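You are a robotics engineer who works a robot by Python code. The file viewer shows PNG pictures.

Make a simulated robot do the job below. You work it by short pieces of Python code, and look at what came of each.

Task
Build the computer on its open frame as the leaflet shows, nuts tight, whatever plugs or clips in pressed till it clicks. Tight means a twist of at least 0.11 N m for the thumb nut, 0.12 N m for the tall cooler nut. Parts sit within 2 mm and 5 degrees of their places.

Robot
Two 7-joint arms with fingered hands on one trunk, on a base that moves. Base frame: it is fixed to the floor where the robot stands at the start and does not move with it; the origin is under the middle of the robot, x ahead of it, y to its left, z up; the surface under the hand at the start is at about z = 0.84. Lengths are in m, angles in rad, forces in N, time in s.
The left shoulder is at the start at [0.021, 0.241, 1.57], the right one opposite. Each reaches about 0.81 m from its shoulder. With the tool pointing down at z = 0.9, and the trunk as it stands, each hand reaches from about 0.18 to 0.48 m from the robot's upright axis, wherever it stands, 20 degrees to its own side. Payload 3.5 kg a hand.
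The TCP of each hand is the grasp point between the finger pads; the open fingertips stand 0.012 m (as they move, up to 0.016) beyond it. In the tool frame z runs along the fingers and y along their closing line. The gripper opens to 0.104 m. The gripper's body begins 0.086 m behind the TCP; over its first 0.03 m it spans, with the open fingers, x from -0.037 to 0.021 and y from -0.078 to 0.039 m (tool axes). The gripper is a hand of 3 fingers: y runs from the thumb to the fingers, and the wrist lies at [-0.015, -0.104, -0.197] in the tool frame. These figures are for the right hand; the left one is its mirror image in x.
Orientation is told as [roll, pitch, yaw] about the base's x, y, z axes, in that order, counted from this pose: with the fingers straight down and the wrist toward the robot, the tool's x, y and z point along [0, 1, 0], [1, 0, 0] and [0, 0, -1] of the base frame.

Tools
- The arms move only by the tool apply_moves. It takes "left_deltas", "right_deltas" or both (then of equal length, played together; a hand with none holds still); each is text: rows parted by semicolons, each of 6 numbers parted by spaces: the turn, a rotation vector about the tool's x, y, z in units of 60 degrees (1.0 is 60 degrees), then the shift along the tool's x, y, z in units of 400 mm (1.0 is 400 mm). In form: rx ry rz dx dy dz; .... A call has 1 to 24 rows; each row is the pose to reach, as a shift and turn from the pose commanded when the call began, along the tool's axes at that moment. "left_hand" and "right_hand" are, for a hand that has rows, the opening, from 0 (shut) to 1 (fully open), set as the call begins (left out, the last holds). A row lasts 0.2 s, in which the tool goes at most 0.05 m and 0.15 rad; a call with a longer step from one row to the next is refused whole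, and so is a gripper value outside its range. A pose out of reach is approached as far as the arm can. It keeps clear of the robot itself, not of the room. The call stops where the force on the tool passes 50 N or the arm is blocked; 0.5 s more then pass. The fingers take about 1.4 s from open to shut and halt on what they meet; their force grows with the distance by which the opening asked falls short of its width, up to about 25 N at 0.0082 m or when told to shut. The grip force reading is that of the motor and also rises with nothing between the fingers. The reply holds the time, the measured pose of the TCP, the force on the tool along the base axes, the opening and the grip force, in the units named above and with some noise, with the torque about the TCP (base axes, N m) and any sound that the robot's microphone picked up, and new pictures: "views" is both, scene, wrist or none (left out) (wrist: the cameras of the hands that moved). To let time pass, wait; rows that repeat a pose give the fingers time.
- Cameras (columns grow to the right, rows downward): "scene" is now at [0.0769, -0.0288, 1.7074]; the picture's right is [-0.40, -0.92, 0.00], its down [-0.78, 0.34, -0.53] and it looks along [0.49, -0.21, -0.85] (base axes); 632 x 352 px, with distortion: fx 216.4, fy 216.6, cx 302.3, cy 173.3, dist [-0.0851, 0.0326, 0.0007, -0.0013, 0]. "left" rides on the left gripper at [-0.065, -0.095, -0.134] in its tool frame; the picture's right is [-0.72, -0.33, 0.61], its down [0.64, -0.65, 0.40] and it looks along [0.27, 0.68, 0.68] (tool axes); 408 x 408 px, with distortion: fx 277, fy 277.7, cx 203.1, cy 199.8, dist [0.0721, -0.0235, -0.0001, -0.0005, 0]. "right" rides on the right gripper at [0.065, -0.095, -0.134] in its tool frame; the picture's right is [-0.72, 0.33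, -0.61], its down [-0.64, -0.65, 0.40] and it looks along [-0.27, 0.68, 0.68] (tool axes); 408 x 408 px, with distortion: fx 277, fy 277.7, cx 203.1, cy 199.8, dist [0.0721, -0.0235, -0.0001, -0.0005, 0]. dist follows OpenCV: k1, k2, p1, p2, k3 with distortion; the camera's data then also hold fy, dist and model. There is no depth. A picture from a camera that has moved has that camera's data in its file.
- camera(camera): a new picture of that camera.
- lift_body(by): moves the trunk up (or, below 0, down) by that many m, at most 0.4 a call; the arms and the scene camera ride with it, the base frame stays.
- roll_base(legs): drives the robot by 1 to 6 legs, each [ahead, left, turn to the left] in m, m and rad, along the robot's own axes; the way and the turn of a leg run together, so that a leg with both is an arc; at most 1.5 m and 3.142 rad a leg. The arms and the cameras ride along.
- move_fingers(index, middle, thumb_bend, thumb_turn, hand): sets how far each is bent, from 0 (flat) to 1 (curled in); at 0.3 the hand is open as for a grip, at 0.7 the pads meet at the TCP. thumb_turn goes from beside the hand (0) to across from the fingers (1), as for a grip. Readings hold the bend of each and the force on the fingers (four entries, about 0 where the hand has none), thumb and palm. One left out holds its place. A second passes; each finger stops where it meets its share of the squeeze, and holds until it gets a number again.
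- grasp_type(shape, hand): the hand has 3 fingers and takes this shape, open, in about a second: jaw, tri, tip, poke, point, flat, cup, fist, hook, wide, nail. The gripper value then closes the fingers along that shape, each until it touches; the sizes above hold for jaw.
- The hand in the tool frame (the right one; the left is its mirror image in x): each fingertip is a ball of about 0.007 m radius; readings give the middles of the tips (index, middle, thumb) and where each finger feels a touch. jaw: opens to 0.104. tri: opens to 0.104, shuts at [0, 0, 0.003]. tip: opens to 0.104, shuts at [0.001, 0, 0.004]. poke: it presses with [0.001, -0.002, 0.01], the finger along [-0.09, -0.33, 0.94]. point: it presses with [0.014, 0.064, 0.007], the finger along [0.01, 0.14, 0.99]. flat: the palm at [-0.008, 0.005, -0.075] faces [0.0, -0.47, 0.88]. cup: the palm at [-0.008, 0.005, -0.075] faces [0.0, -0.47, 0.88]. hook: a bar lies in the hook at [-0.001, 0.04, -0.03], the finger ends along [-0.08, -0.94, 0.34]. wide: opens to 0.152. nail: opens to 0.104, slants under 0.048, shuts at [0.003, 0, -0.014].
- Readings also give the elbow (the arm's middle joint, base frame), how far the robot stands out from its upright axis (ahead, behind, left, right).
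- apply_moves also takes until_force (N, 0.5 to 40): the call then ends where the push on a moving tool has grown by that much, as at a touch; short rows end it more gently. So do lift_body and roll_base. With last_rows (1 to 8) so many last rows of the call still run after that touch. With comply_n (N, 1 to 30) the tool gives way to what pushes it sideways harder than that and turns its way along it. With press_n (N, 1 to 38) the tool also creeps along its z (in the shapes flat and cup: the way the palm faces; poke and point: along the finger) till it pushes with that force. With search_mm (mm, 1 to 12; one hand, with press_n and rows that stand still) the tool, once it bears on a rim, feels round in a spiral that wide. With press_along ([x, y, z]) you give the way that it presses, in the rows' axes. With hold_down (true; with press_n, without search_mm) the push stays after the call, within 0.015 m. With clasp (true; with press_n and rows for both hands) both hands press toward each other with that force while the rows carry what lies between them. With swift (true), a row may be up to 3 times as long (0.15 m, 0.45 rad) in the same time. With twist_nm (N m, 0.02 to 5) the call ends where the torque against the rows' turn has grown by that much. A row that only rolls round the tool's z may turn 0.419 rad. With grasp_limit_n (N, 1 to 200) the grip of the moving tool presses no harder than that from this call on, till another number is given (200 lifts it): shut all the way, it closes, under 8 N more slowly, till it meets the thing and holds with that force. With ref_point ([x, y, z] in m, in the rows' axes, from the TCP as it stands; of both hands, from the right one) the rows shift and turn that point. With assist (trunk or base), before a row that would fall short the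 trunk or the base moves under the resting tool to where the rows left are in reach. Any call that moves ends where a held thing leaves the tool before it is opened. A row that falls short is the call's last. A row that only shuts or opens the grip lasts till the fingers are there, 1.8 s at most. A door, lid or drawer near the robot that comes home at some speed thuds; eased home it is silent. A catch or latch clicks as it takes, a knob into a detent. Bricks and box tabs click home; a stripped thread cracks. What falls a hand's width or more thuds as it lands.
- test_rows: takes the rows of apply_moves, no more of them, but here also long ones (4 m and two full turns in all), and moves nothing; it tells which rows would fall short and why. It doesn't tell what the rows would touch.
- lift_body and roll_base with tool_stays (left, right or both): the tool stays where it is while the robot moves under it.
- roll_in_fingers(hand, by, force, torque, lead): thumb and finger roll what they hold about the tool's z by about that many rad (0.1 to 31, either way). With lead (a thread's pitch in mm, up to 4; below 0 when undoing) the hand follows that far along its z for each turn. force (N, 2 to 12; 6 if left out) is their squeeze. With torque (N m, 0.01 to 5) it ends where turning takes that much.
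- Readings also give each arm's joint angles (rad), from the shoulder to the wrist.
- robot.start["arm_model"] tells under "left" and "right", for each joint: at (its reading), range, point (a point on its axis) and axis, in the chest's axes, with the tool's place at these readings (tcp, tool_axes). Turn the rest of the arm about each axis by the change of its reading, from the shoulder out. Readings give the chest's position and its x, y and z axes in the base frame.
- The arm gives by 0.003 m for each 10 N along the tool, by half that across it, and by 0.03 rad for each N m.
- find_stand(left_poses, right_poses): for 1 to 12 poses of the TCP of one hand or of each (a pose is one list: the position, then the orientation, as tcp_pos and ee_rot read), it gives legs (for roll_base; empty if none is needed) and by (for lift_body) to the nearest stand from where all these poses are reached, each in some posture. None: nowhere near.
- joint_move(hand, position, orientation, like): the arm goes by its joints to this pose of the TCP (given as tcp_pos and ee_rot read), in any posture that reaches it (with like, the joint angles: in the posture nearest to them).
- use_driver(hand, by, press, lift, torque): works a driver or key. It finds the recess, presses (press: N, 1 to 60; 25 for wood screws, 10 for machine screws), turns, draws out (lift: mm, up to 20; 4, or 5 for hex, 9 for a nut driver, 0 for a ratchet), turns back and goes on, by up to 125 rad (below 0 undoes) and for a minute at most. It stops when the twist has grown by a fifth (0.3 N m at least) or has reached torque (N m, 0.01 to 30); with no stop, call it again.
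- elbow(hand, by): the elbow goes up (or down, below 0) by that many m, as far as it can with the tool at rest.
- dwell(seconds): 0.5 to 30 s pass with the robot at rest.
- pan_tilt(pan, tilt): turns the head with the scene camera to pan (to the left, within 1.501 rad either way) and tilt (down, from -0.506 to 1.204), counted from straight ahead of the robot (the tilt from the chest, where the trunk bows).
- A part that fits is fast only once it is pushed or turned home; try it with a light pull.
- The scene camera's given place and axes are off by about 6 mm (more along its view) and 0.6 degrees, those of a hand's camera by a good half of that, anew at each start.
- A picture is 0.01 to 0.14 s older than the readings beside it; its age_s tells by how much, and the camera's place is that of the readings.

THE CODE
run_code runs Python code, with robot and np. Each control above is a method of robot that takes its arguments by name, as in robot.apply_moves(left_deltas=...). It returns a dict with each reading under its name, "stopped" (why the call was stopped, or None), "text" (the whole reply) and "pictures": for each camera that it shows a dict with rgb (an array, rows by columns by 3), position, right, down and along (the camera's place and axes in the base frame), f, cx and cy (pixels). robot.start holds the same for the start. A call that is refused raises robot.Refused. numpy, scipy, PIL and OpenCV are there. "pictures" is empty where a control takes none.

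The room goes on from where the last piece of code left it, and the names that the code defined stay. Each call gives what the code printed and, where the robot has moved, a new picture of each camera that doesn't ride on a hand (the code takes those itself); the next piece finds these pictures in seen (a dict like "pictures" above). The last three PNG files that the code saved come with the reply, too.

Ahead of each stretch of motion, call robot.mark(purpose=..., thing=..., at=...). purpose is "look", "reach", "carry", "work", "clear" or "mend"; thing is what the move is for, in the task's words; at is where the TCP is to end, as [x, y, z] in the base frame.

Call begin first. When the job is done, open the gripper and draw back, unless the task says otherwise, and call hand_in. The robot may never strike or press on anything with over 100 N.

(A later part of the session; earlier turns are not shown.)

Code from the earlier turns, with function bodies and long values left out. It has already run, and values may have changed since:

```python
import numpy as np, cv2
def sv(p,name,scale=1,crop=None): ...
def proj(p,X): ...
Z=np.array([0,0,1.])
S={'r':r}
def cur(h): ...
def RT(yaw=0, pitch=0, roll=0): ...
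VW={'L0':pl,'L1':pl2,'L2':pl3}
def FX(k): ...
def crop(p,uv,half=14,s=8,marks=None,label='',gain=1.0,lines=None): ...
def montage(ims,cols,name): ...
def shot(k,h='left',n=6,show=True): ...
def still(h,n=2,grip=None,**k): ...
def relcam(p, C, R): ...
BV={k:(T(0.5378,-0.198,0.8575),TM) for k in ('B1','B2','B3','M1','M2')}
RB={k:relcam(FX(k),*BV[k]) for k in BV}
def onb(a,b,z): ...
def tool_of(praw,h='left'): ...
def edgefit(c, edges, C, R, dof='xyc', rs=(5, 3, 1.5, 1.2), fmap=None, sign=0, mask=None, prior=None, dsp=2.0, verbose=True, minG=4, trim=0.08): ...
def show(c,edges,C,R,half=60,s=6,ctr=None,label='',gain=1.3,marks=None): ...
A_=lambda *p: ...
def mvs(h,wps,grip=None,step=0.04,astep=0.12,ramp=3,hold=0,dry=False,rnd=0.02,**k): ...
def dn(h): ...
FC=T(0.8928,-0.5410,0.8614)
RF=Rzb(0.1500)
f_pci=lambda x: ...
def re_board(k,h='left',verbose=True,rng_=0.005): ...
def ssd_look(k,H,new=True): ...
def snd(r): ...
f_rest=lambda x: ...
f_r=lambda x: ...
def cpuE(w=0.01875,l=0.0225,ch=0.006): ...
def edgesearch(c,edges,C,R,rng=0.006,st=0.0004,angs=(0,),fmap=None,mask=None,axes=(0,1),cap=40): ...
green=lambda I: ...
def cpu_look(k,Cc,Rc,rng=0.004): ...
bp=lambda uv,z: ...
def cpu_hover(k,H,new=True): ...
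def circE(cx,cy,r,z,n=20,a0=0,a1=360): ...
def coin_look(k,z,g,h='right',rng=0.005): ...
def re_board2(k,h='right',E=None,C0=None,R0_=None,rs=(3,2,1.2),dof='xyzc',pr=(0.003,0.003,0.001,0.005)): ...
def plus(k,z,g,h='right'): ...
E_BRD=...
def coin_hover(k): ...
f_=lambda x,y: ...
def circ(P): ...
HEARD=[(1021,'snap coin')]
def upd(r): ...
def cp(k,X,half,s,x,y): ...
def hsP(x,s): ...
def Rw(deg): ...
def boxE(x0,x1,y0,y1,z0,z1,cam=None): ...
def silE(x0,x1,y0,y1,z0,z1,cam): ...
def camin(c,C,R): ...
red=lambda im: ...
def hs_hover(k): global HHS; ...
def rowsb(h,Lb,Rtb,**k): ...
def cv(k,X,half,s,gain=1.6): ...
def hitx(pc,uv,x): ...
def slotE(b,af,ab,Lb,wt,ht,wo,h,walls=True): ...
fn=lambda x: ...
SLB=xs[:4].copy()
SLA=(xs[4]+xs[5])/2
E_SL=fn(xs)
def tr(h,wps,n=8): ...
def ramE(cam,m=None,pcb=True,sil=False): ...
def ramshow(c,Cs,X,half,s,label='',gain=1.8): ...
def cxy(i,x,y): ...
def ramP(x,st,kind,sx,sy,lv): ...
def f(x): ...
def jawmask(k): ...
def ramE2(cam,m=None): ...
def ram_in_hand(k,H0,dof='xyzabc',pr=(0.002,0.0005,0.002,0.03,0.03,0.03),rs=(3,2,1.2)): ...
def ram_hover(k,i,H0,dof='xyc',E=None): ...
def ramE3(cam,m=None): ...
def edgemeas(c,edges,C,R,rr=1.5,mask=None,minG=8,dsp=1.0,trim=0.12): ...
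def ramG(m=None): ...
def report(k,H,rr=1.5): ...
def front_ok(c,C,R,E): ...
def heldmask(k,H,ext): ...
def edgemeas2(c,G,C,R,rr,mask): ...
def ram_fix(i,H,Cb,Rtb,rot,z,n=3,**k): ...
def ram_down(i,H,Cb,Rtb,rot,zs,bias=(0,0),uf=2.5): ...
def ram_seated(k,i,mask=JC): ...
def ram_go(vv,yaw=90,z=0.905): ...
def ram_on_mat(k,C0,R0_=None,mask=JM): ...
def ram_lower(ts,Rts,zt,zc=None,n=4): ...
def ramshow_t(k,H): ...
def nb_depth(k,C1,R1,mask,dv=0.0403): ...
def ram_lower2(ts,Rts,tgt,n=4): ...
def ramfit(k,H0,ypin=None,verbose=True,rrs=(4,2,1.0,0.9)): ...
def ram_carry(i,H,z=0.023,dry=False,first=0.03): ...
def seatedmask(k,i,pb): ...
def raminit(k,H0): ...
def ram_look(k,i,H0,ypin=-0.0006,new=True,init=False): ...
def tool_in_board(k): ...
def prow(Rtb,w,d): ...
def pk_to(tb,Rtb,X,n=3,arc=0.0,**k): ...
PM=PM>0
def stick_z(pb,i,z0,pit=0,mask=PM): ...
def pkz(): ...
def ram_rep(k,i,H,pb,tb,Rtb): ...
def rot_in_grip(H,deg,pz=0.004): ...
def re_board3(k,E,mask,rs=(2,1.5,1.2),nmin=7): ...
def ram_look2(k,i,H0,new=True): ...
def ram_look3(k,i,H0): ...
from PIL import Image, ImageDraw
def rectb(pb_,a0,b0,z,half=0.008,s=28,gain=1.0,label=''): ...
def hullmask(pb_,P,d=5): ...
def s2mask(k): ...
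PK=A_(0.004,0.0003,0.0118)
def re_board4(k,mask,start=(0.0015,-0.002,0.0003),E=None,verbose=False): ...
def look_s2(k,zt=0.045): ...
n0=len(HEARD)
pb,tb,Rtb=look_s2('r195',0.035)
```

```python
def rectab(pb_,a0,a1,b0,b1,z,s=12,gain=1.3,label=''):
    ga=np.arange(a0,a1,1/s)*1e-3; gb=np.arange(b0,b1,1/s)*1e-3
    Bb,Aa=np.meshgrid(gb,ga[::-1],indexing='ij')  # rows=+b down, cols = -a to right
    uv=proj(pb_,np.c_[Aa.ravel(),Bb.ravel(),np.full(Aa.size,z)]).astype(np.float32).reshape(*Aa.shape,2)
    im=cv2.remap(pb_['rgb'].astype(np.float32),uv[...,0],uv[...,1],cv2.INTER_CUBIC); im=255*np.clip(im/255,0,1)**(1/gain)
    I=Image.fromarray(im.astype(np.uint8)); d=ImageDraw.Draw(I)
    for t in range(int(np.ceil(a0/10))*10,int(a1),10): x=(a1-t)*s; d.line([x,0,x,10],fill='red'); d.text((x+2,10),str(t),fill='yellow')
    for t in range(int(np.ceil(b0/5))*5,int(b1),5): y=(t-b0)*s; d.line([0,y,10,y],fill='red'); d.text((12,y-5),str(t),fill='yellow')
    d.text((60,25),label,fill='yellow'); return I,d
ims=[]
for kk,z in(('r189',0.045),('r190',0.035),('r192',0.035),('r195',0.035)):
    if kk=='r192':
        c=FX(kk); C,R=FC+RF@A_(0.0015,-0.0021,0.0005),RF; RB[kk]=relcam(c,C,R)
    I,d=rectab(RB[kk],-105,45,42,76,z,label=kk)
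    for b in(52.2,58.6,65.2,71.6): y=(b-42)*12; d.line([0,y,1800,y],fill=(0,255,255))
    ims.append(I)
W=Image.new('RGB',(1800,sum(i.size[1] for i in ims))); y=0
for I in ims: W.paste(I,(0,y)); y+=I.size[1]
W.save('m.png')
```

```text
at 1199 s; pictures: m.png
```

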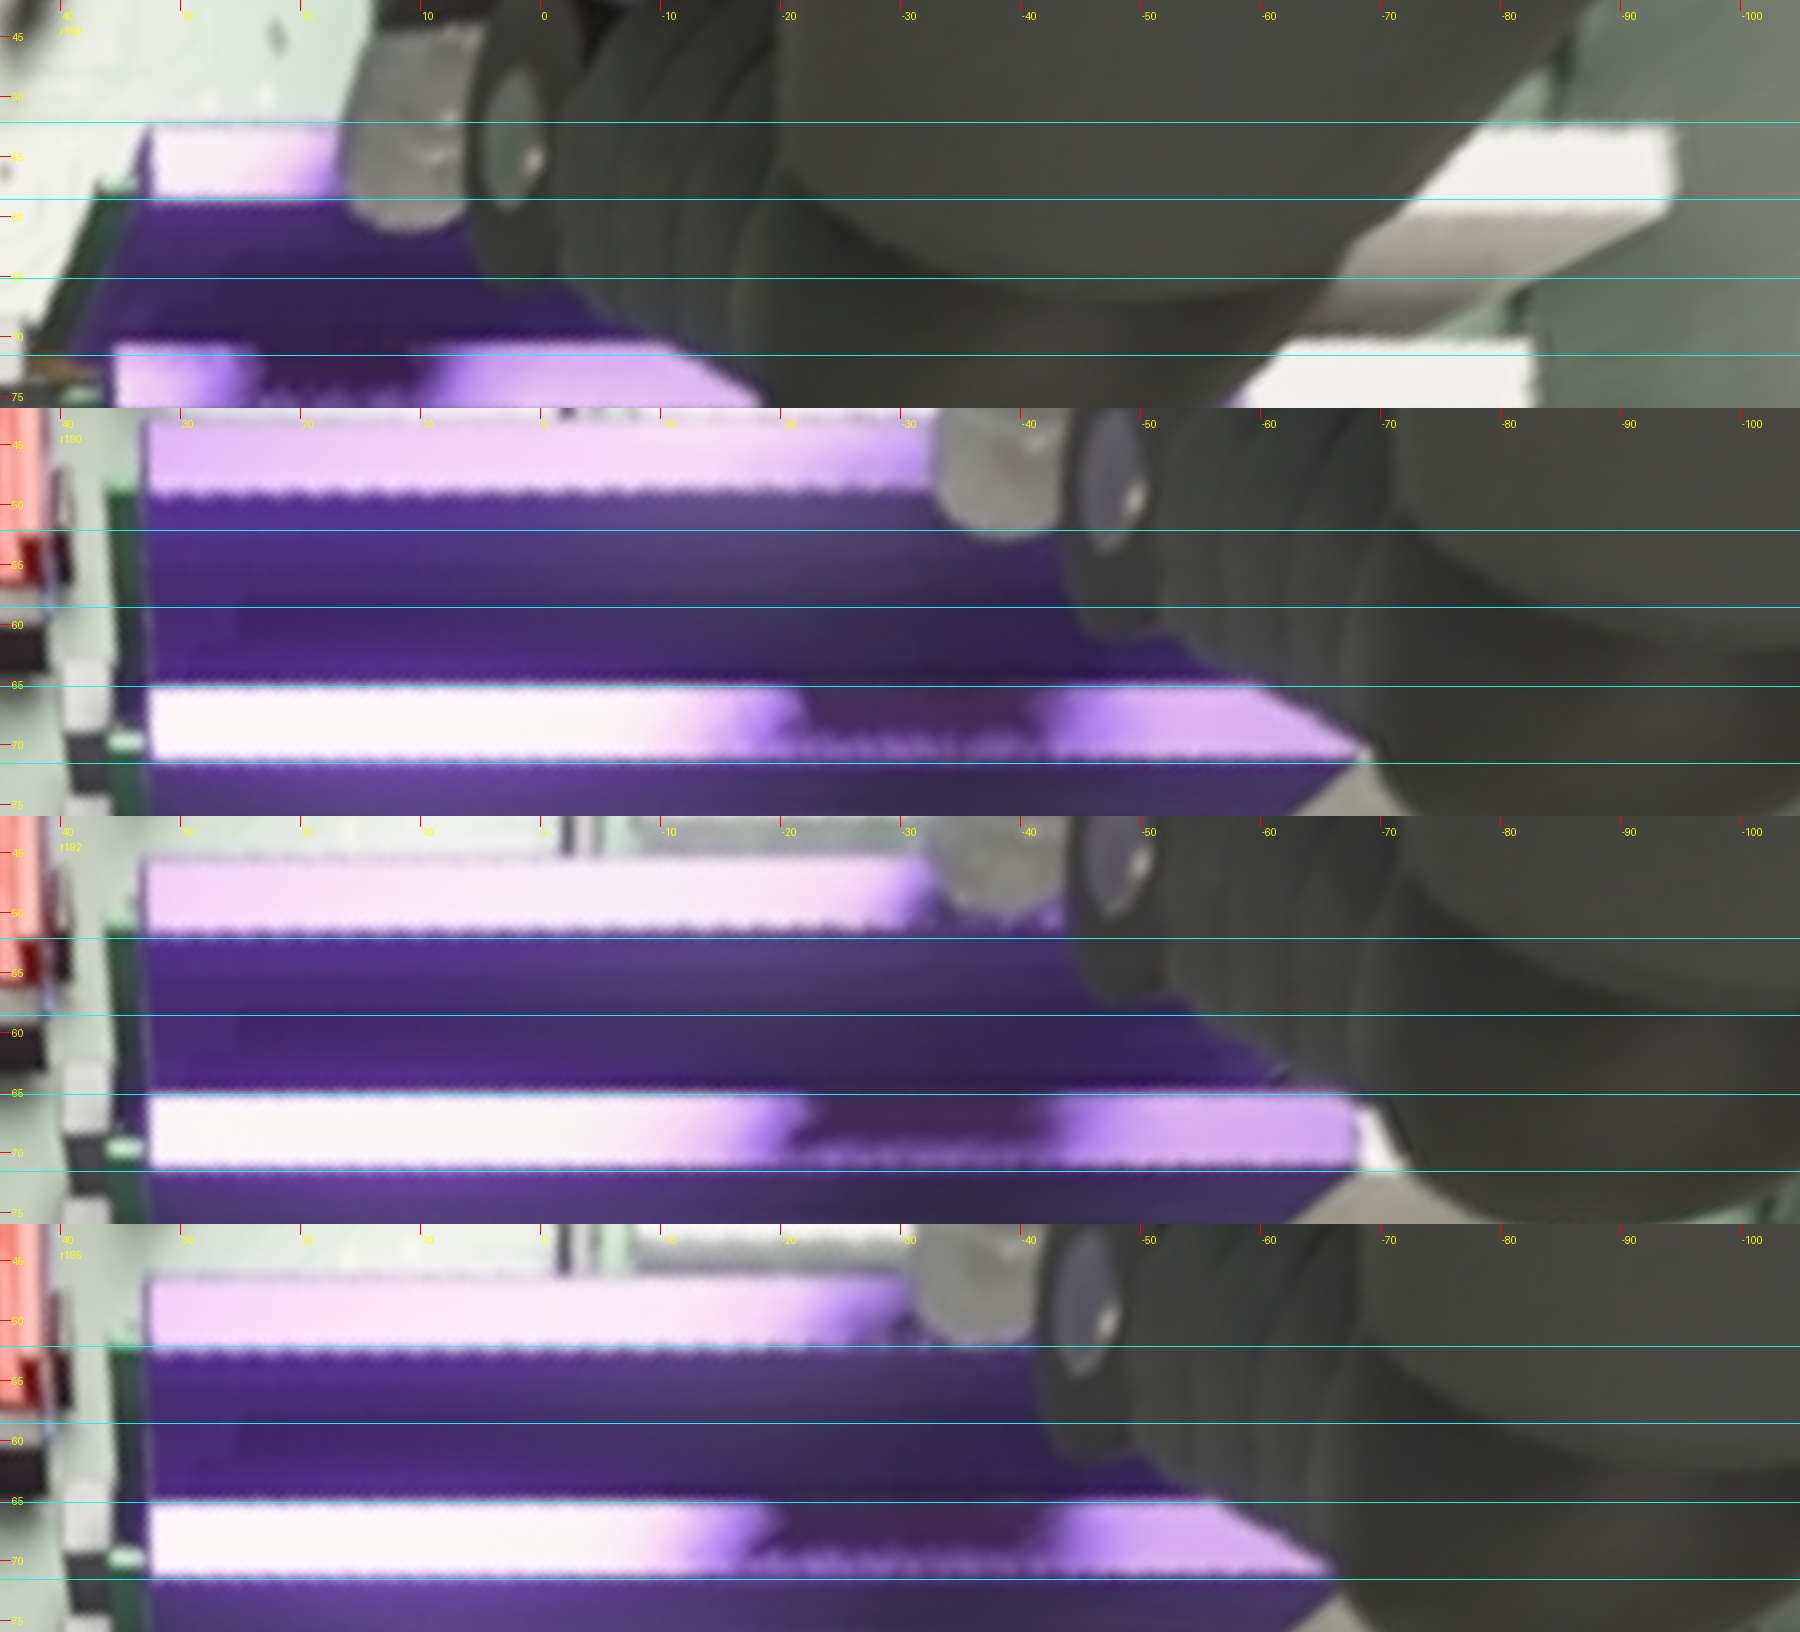

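```python
def stack(ims,fn='m.png'):
    W=Image.new('RGB',(max(i.size[0] for i in ims),sum(i.size[1] for i in ims))); y=0
    for I in ims: W.paste(I,(0,y)); y+=I.size[1]
    W.save(fn)
ims=[]
for kk in('r95','r122','r112','r125','r141','r67','r54'):
    if kk in RB:
        I,d=rectab(RB[kk],-105,45,48,76,0.0068,s=9,label=kk,gain=1.5); ims.append(I)
stack(ims)
```

```text
at 1199 s; pictures: m.png
```

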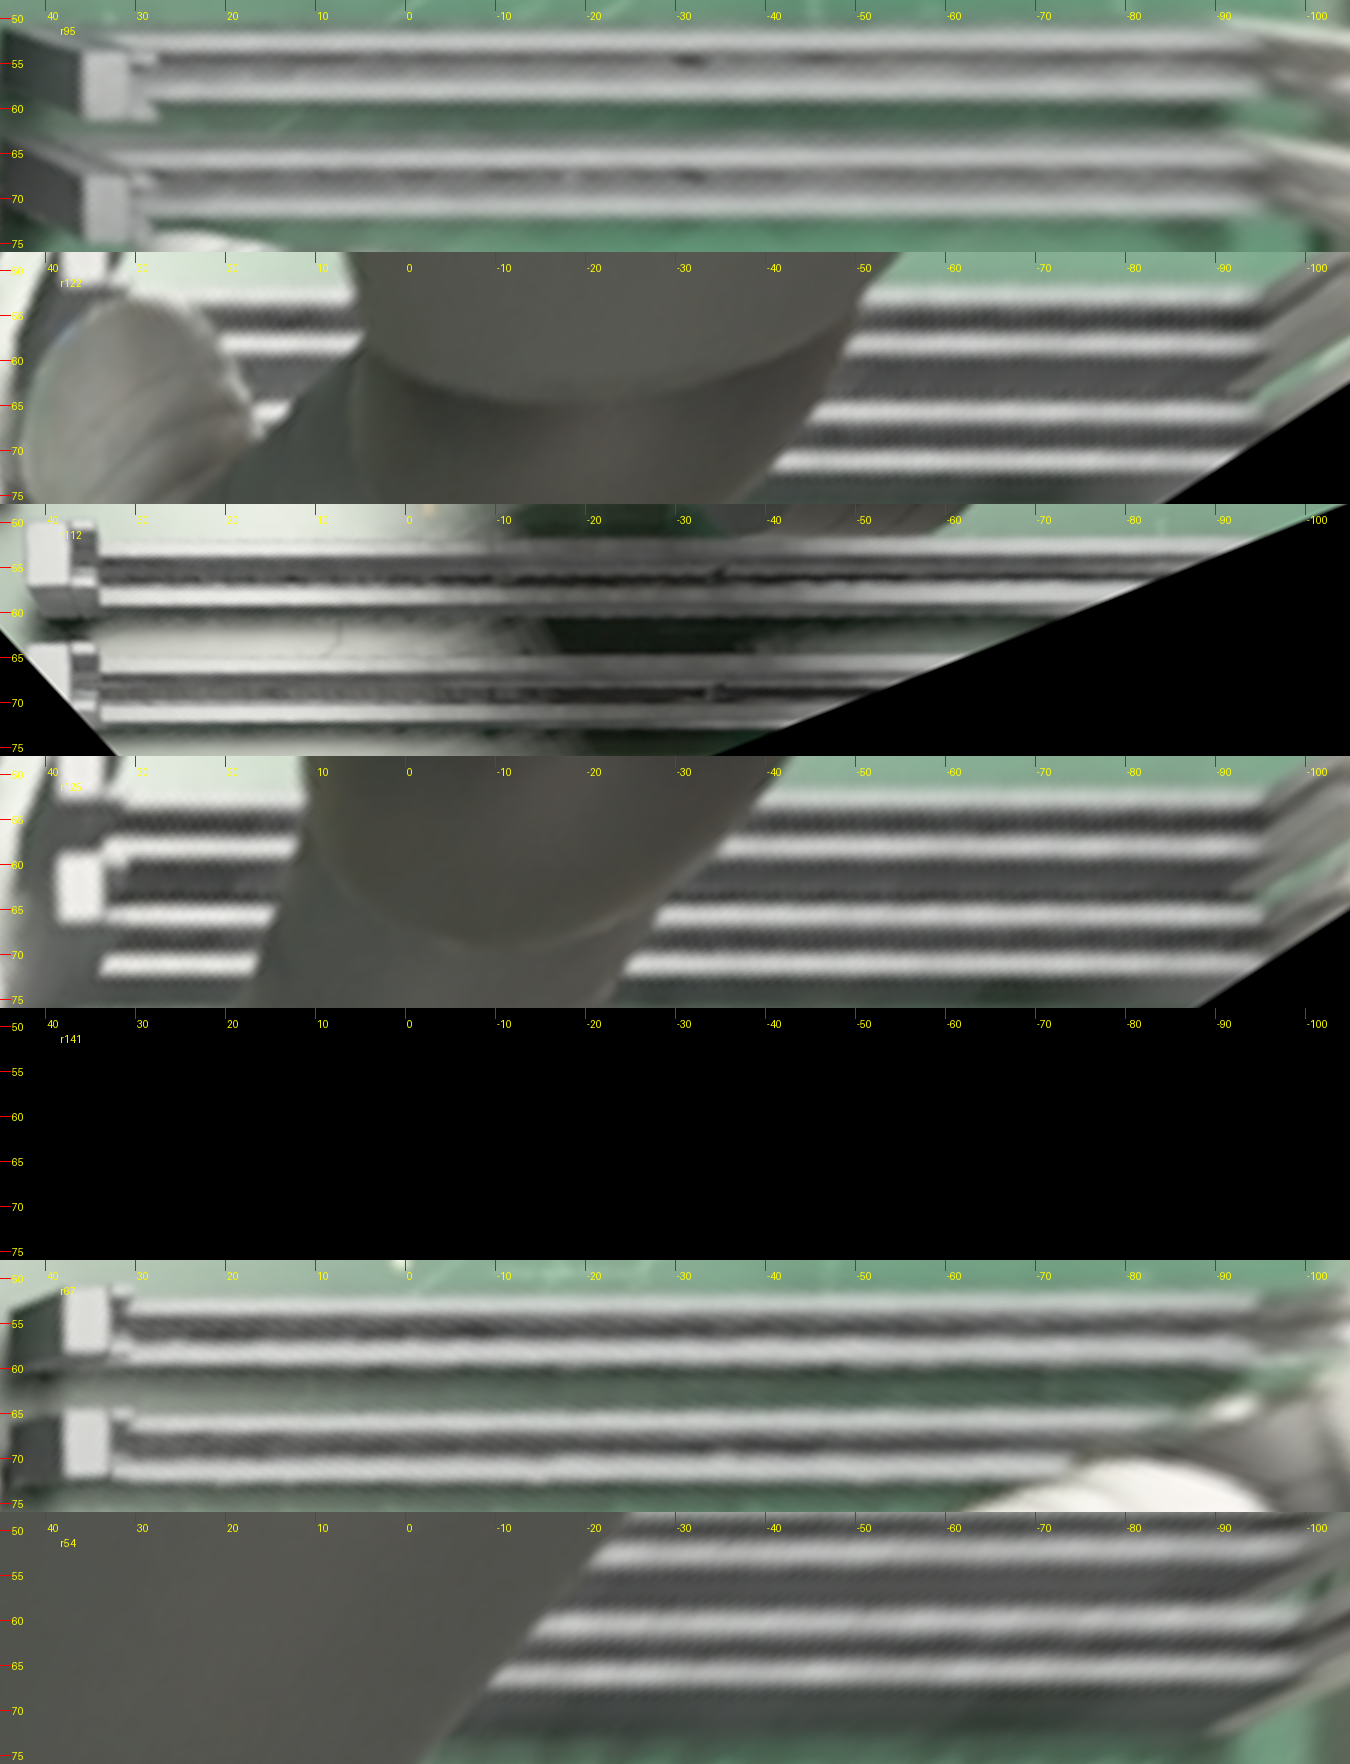

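```python
r=rowsb('right',[(0,x,0) for x in(0,-0.3,-0.6,-0.9,-1.2,-1.2,-1.2)],Rtb,press_n=4,press_along=dn('right'))
pb,tb,Rtb=look_s2('r196',0.035)
print([l for l in S['r']['text'].split('\n') if l.startswith('right_') and any(s in l for s in('finger','touch','force','torque'))])
```

```text
right T [ 0.8508 -0.4898  0.9068] F [0.5 1.  2.4] w 0.0001 gf 0.0 | stop: None | right joints allow a turn about the tool's z of: [2.967, -1.571]
[ 1.2 -2.  -0.6] PK [-30.5  59.3  34.9] cam [ 28. 150. 175.]
['right_wrist_force: [0.8, 0.8, 2.4]', 'right_mean force: [0.09, 0.29, 0.37]', 'right_ft_torque: [0.02, -0.02, 0.02]', 'right_finger_force: 0.0', 'right_finger forces: [2.4, 0.0, 0.1, 0.0, 0.1, 0.1]', 'right_fingertips: [[0.0033, -0.0034, 0.0011], [-0.0087, -0.003, -0.0478], [0.0057, -0.0038, -0.0409]]', 'right_touch: [[0.0063, 0.0022, 0.0059], -, -]']
at 1201 s; pictures: scene, m.png, l.png
```

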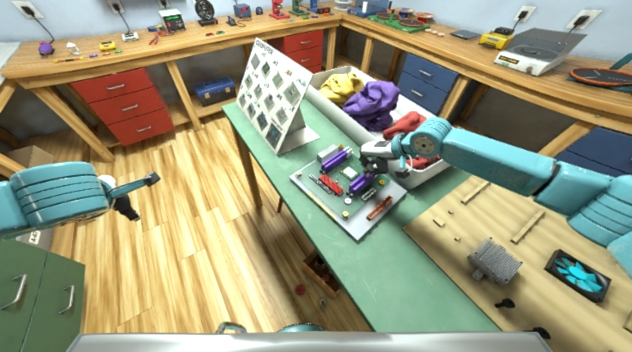

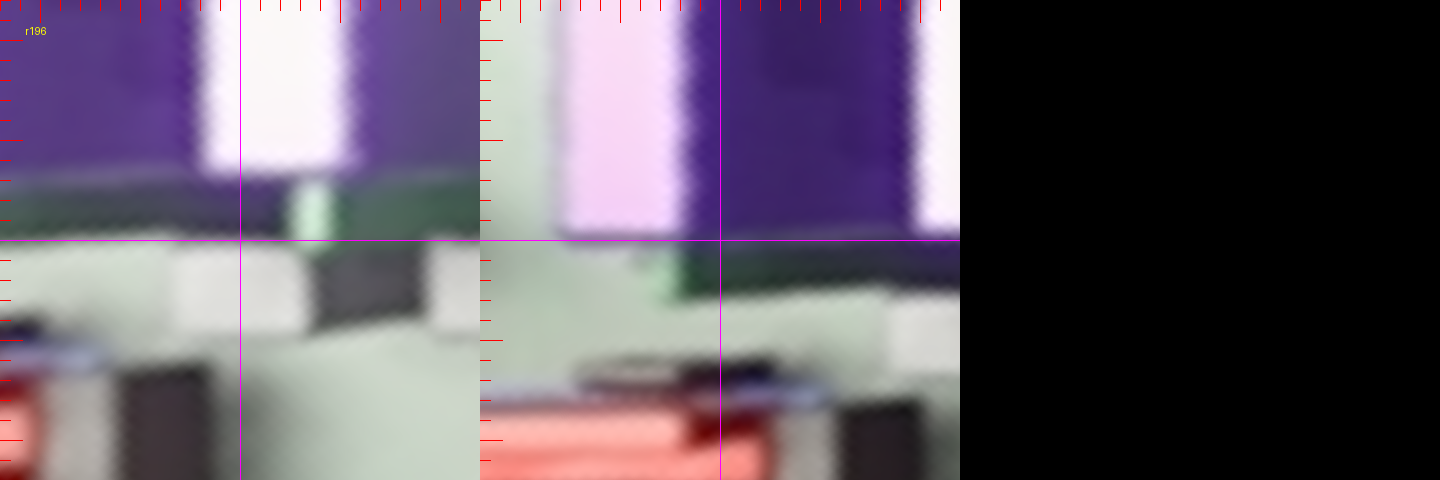

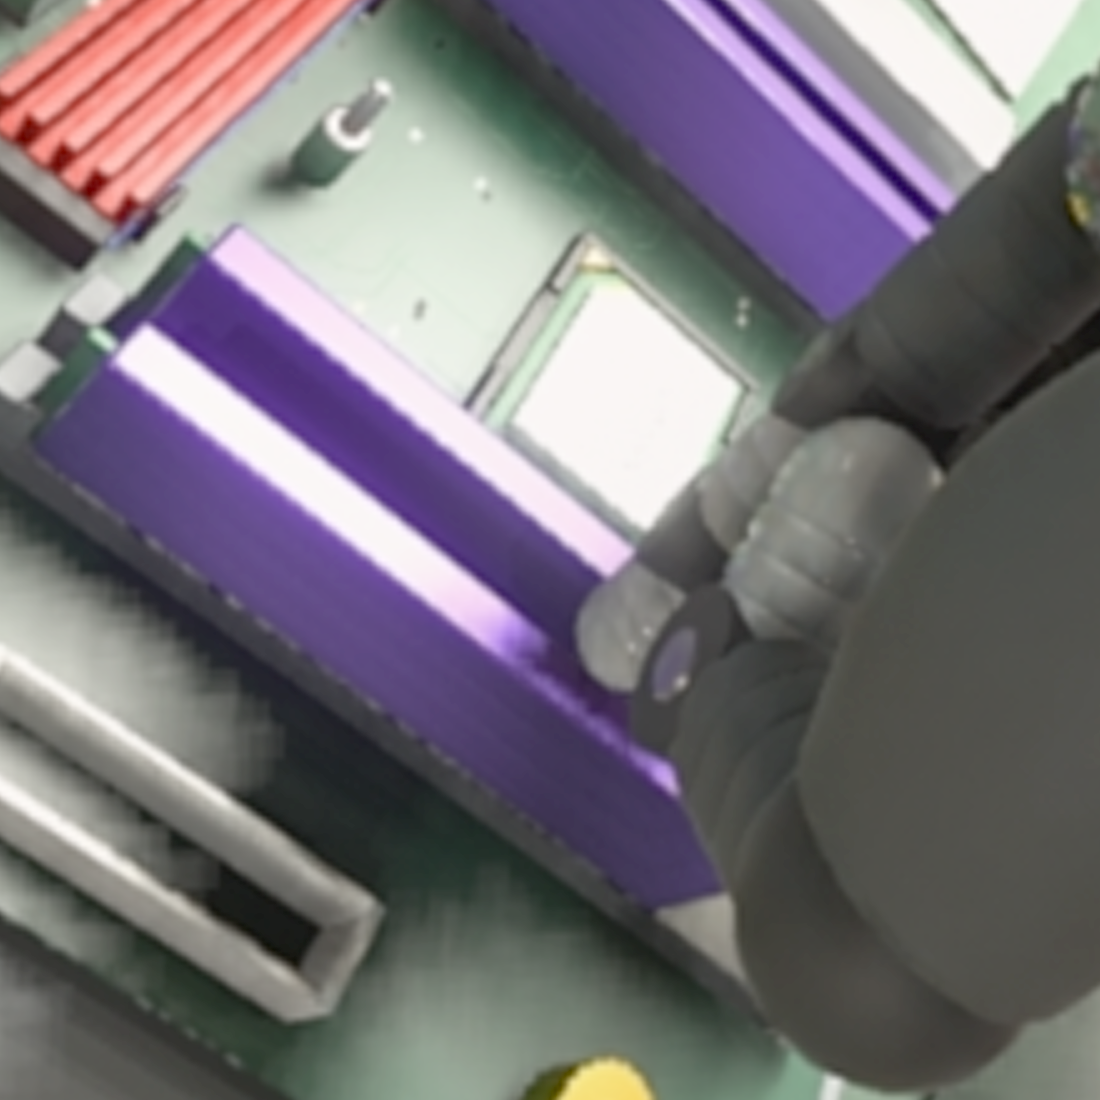

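```python
PK=A_(0.0045,0.002,0.0118)
p,R=cur('right')
X=onb(SLA,SLB[2]-0.002,0.054)+RF@A_(0.001,-0.0015,0)
wps=[(p+0.016*Z,R)]+[(X-RT(y)@PK,RT(y)) for y in(80,50,9)]
print(mvs('right',wps,step=0.02,astep=0.13,dry=True))
robot.mark(purpose='mend',thing='RAM stick',at=list(X-RT(9)@PK-0.018*Z))
mvs('right',wps,step=0.02,astep=0.13)
k='r197'; shot(k,'right',n=8,show=False); sv(VW[k],'l.png',3)
pb,tb,Rtb=re_board4(k,PM|s2mask(k),verbose=True); print('PK',((tb+Rtb@PK)*1e3).round(1))
show(pb,E_BRD+E_SL,np.zeros(3),np.eye(3),150,5,ctr=(-0.02,0.04,0.02),gain=1.3).save('m.png')
```

```text
rows 15 max step 0.008 0.130 every row is in reach
True
right T [ 0.8571 -0.4883  0.9275] F [-0.5  0.  -0.3] w 0.0001 gf 0.0 | stop: None | right joints allow a turn about the tool's z of: [1.571, -3.142]
   err mm [0.2 1.3 0.3] deg 0.16
44 0.17 [ 0.1 -5.1  0.3]
38 0.35 [ 2.8 -5.2  0.3]
33 0.14 [-0.6 -2.   0.3]
44 0.27 [ 3.3 -2.3  0.4]
41 0.1 [-0.7 -1.6  0.3]
28 0.45 [ 3.4 -2.5  0.3]
55 0.11 [-0.2 -0.5  1.5]
44 0.12 [ 3.3  0.3 -0.1]
63 0.15 [-0.5  0.2  0.3]
46 0.09 [ 3.2  0.3 -0.1]
r197 n 55 med 0.11 [-0.2 -0.5  1.5] [ 0.    0.   -0.07]
PK [-29.8  53.   54.9]
at 1205 s; pictures: scene, l.png, m.png
```

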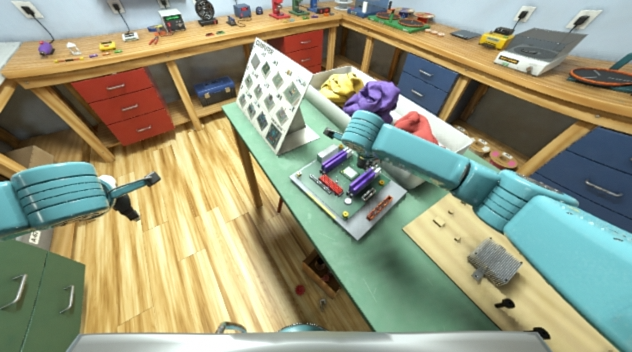

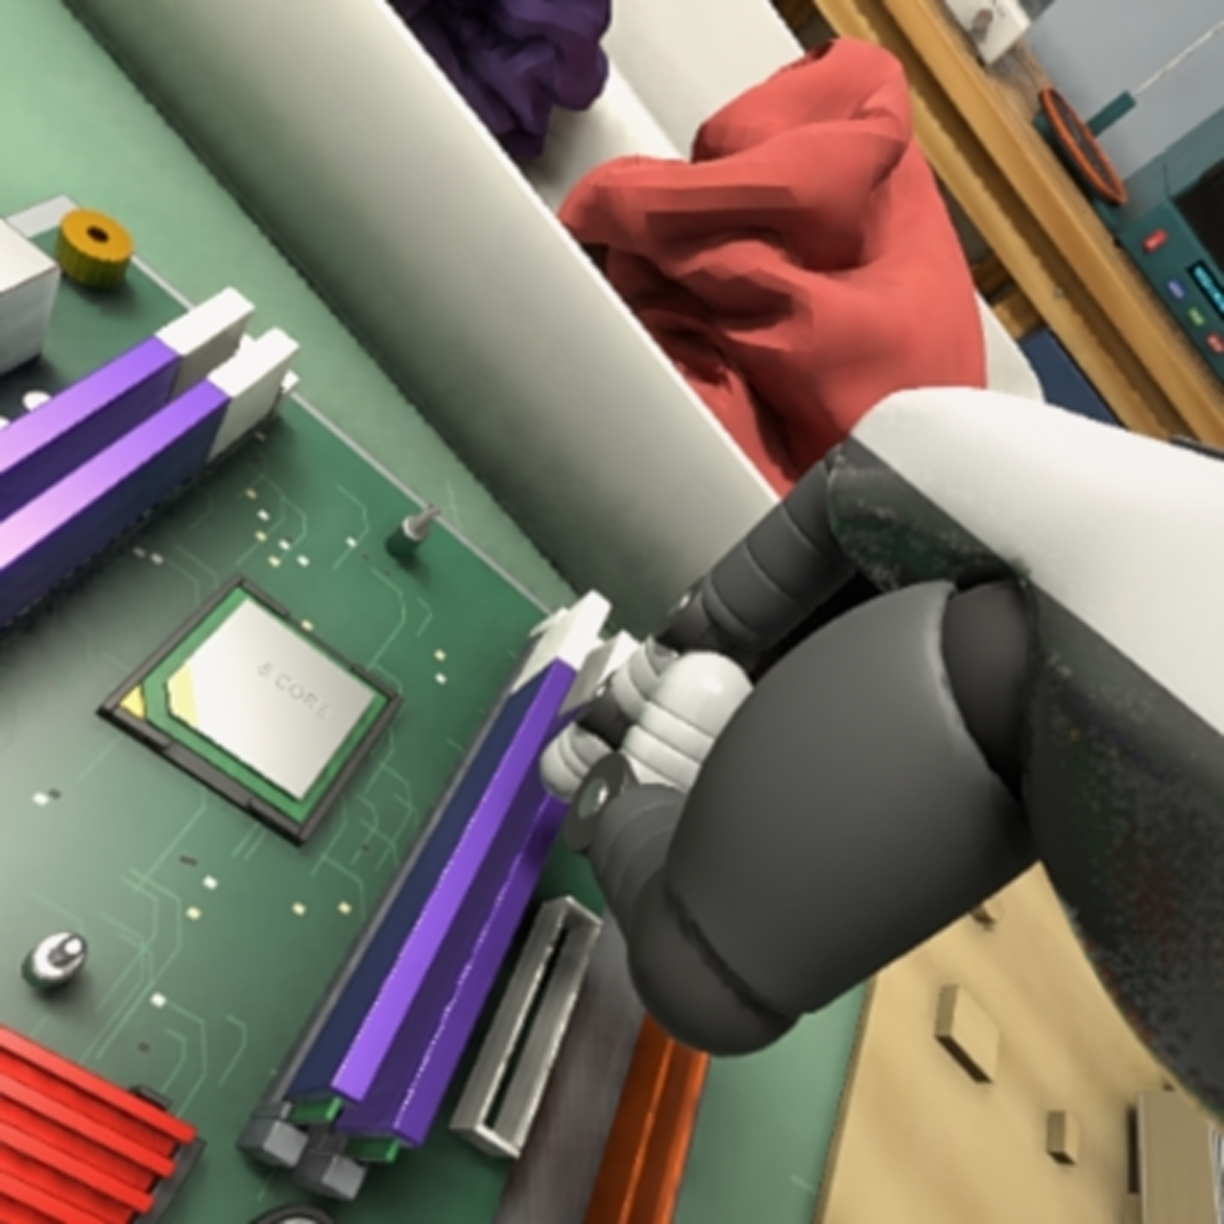

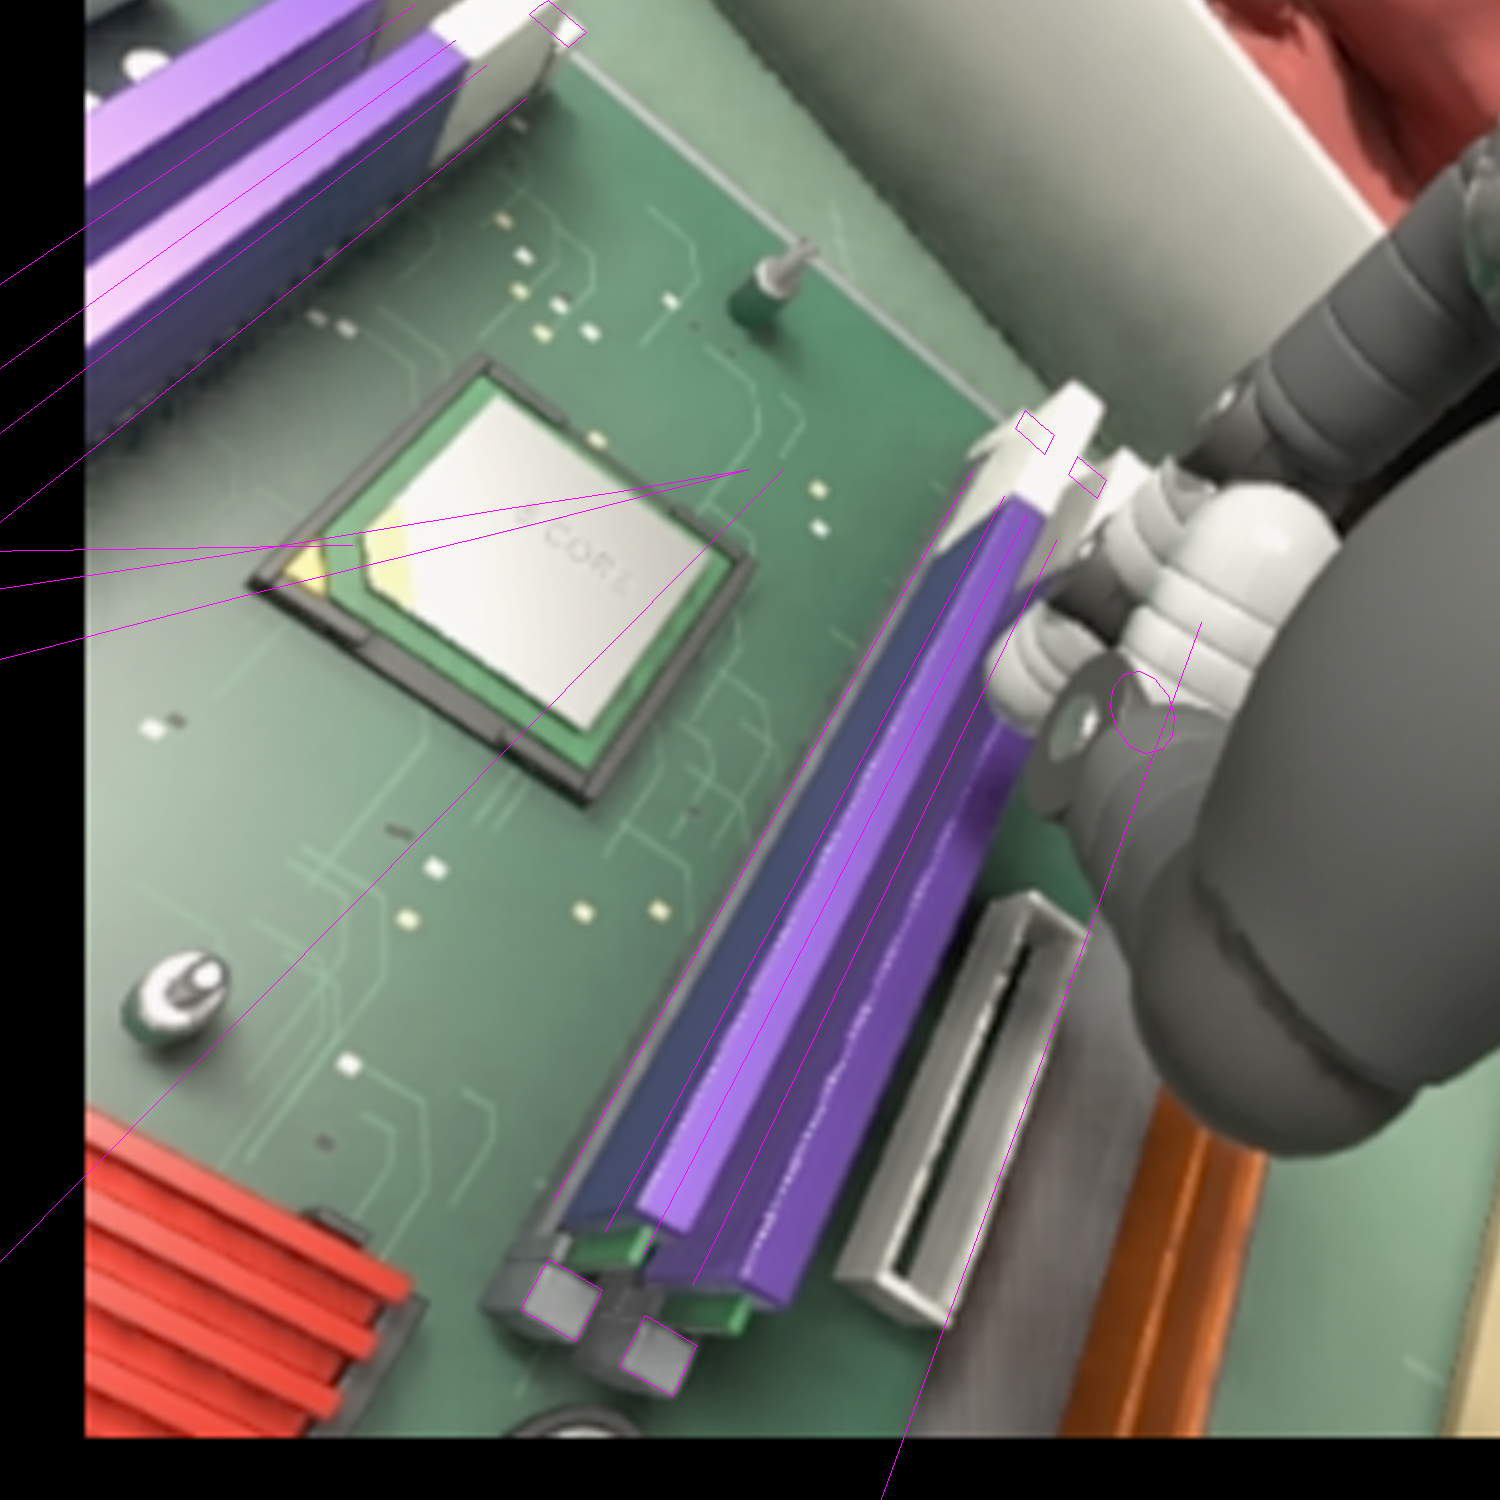

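```python
out=re_board('r197'); pb=RB['r197']; C_,R_=BV['r197']; pt,Rt=tool_of(VW['r197'],'right'); tb=R_.T@(pt-C_); Rtb=R_.T@Rt; print('PK',((tb+Rtb@PK)*1e3).round(1),(pb['position']*1e3).round(1))
ims=[]
for z in(0.035,0.0068):
    I,d=rectab(pb,-105,45,42,76,z,label='r197')
    for b in(52.2,58.6,65.2,71.6): y=(b-42)*12; d.line([0,y,1800,y],fill=(0,255,255))
    ims.append(I)
I,d=rectab(RB['r196'],-105,45,42,76,0.035,label='r196')
for b in(52.2,58.6,65.2,71.6): y=(b-42)*12; d.line([0,y,1800,y],fill=(0,255,255))
ims.append(I); stack(ims); print(RB['r196']['position']*1e3)
```

```text
board: shift [ 0.1 -0.3  1.8] turn [-0.21 -0.03 -0.11] n 16/19 rms 0.19
PK [-30.   53.   54.7] [ 61.   -5.2 196. ]
[ 28.1608 150.0838 175.2199]
at 1205 s; pictures: m.png
```

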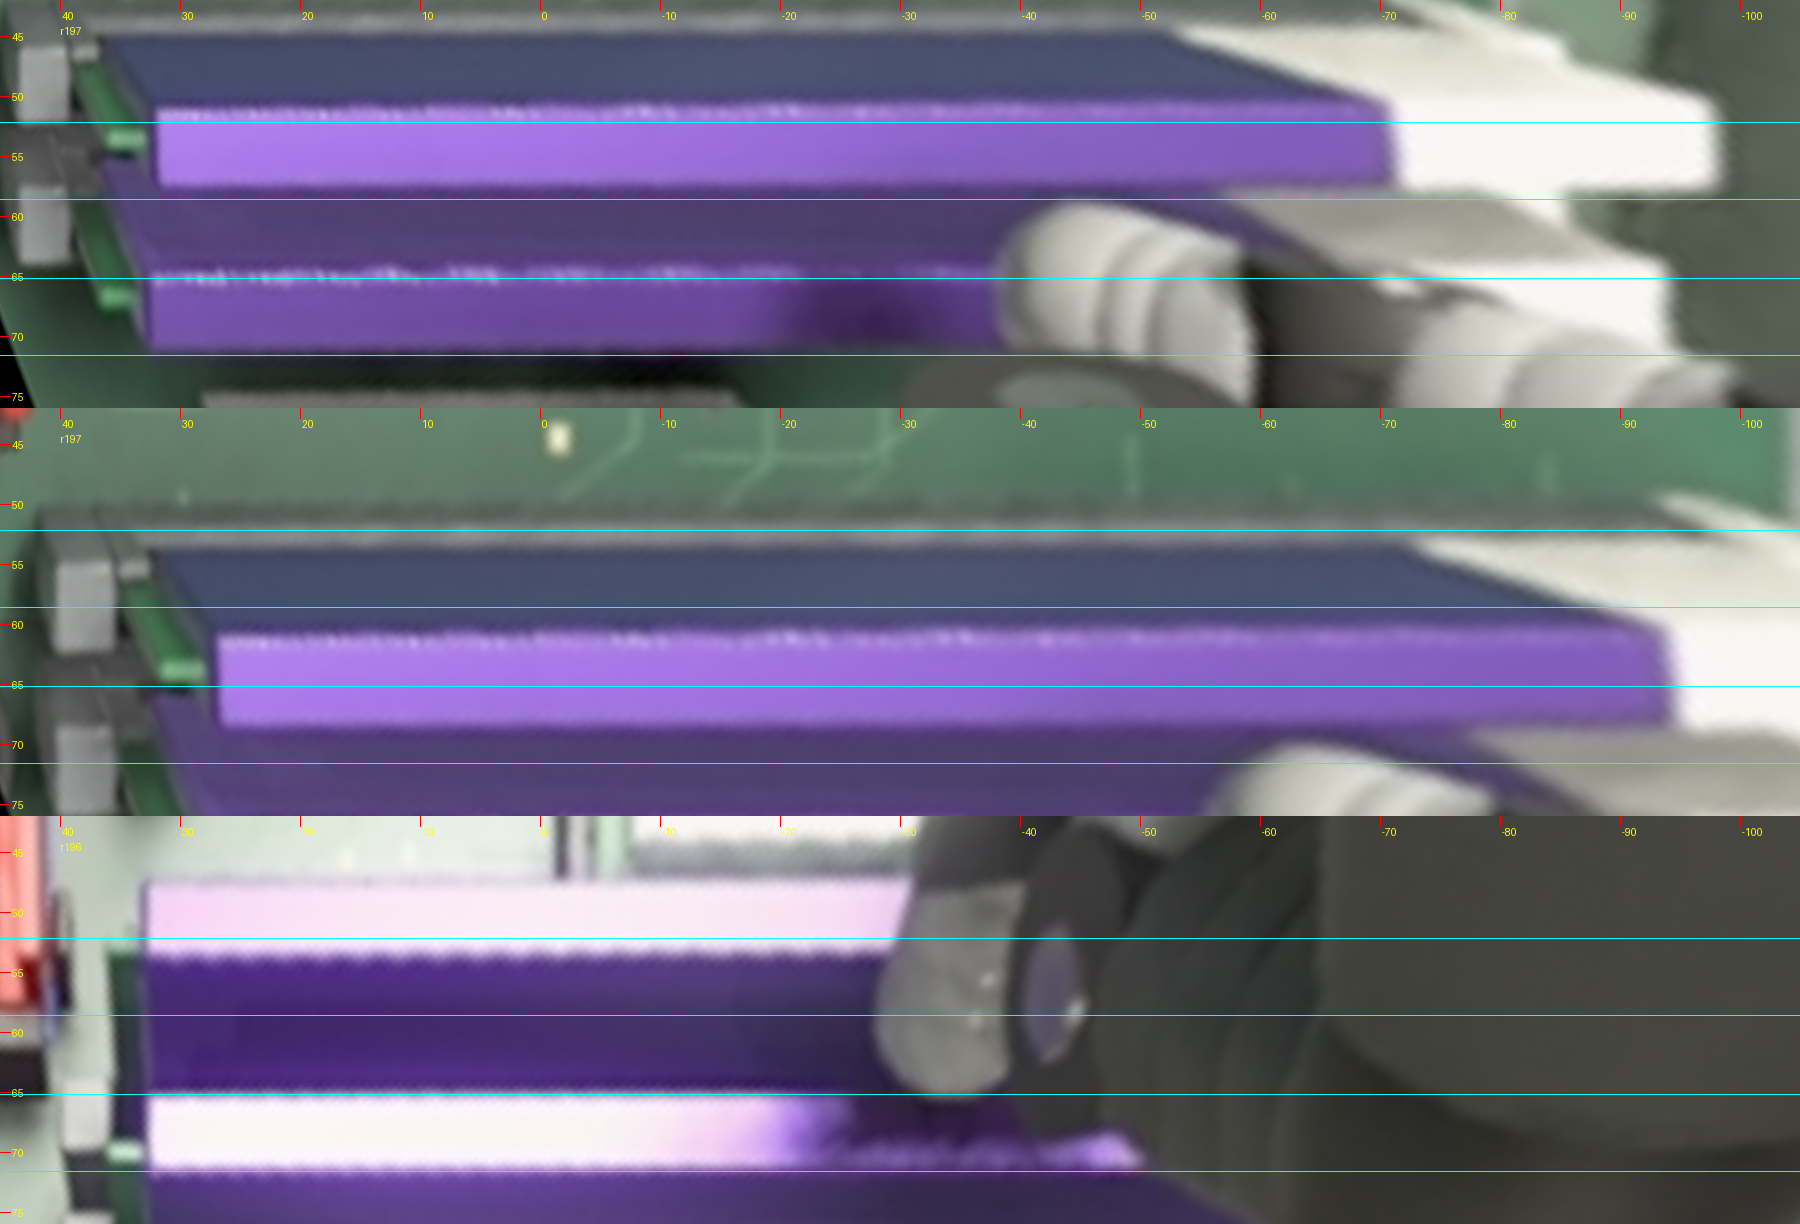

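```python
robot.mark(purpose='work',thing='RAM stick',at=list(onb(SLA,SLB[2],0.035)-RT(9)@PK))
d=(A_(SLA,SLB[2]-0.0022,0)-(tb+Rtb@PK))*1e3; z0=(tb+Rtb@PK)[2]*1e3; print(d,z0)
rowsb('right',[(d[0],d[1],48-z0),(d[0],d[1],43-z0),(d[0],d[1],41-z0)],Rtb)
r=rowsb('right',[(0,x,0) for x in(0,0,0,0.6,1.2,1.8,2.4,2.4)],Rtb,press_n=5,press_along=dn('right'))
def look_s2b(k):
    shot(k,'right',n=8,show=False); pb,tb,Rtb,o=re_board(k,'right'); print('PK',((tb+Rtb@PK)*1e3).round(1),(pb['position']*1e3).round(1))
    I,d=rectab(pb,-105,45,42,76,0.035,label=k)
    for b in(52.2,58.6,65.2,71.6): y=(b-42)*12; d.line([0,y,1800,y],fill=(0,255,255))
    I.save('m.png'); print([l for l in S['r']['text'].split('\n') if l.startswith('right_') and any(s in l for s in('finger','touch','force','torque'))]); return pb,tb,Rtb
pb,tb,Rtb=look_s2b('r198')
```

```text
[ -0.6749   0.2332 -54.72  ] 54.71998089763048
right T [ 0.8548 -0.4903  0.9134] F [ 0.5 -0.8 -0.4] w 0.0001 gf 0.0 | stop: None | right joints allow a turn about the tool's z of: [1.396, -3.142]
right T [ 0.8546 -0.4879  0.9122] F [-1.  -1.   5.1] w 0.0001 gf 0.1 | stop: None | right joints allow a turn about the tool's z of: [1.396, -3.142]
board: shift [ 1.  -0.8  0.6] turn [-0.13 -0.02 -0.1 ] n 16/19 rms 0.18
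PK [-32.3  53.1  39.6] [ 58.8  -4.7 180.9]
['right_wrist_force: [-1.3, -0.6, 5.1]', 'right_ft_torque: [-0.02, 0.09, 0.03]', 'right_finger_force: 0.1', 'right_finger forces: [5.3, 0.0, 0.0, 0.0, 0.0, 0.1]', 'right_fingertips: [[0.0026, 0.0007, 0.0025], [-0.0087, -0.003, -0.0478], [0.0057, -0.0038, -0.0409]]', 'right_touch: [[0.0043, 0.0042, 0.01], -, -]']
at 1207 s; pictures: scene, m.png
```

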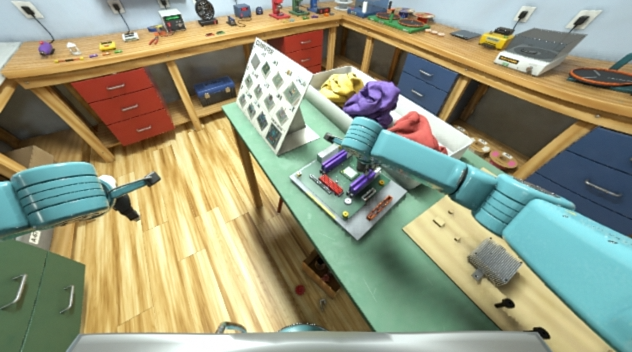

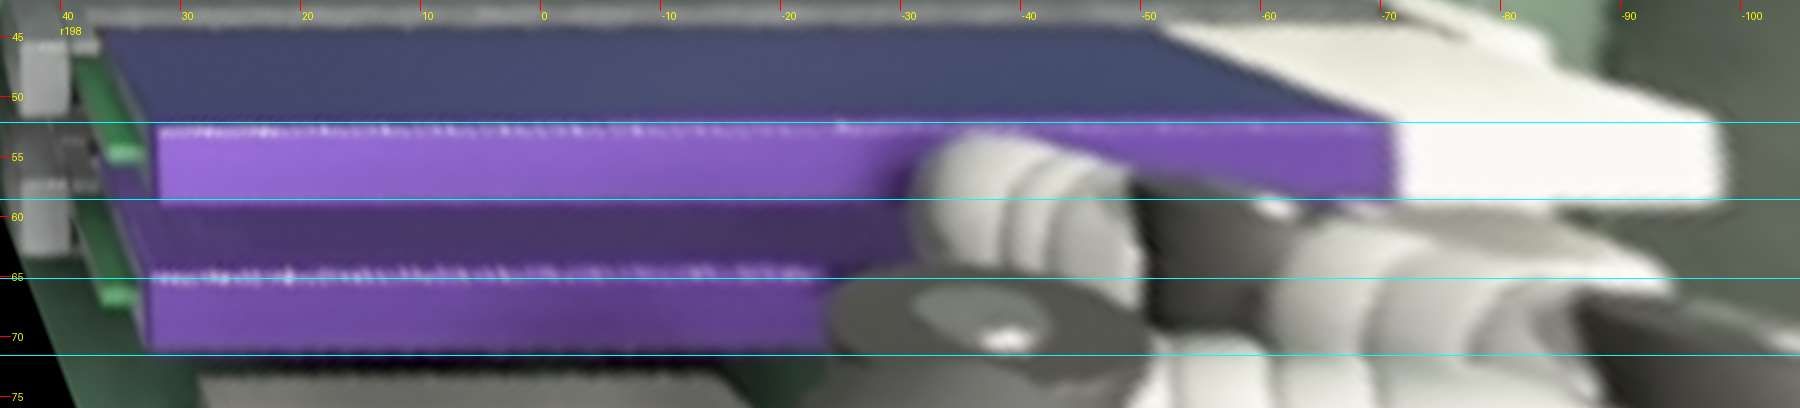

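```python
n0=len(HEARD)
r=rowsb('right',[(0,x,0) for x in(0.8,1.6,2.2,2.7,3.0,3.0,3.0,3.0)],Rtb,press_n=18,press_along=dn('right'))
pb,tb,Rtb=look_s2b('r199'); print(HEARD[n0:])
```

```text
>>>> heard: snap
right T [ 0.8535 -0.4859  0.9081] F [-3.7 -1.6 17.3] w 0.0001 gf 0.1 | stop: None | right joints allow a turn about the tool's z of: [1.396, -3.142] / heard: snap
board: shift [ 0.3  0.9 -0.2] turn [-0.13 -0.02 -0.14] n 17/19 rms 0.25
PK [-33.9  55.4  35. ] [ 57.9  -1.6 176.2]
['right_wrist_force: [-4.0, -0.3, 17.3]', 'right_mean force: [-4.04, -0.27, 17.44]', 'right_ft_torque: [-0.08, 0.07, -0.02]', 'right_finger_force: 0.1', 'right_finger forces: [17.4, 0.1, 0.0, 0.0, 0.0, 0.0]', 'right_fingertips: [[0.0034, 0.0, 0.0016], [-0.0087, -0.003, -0.0478], [0.0057, -0.0038, -0.0409]]', 'right_touch: [[0.0059, 0.0019, 0.0112], -, -]']
[(1209.3, 'heard: snap')]
at 1209 s; pictures: scene, m.png
```

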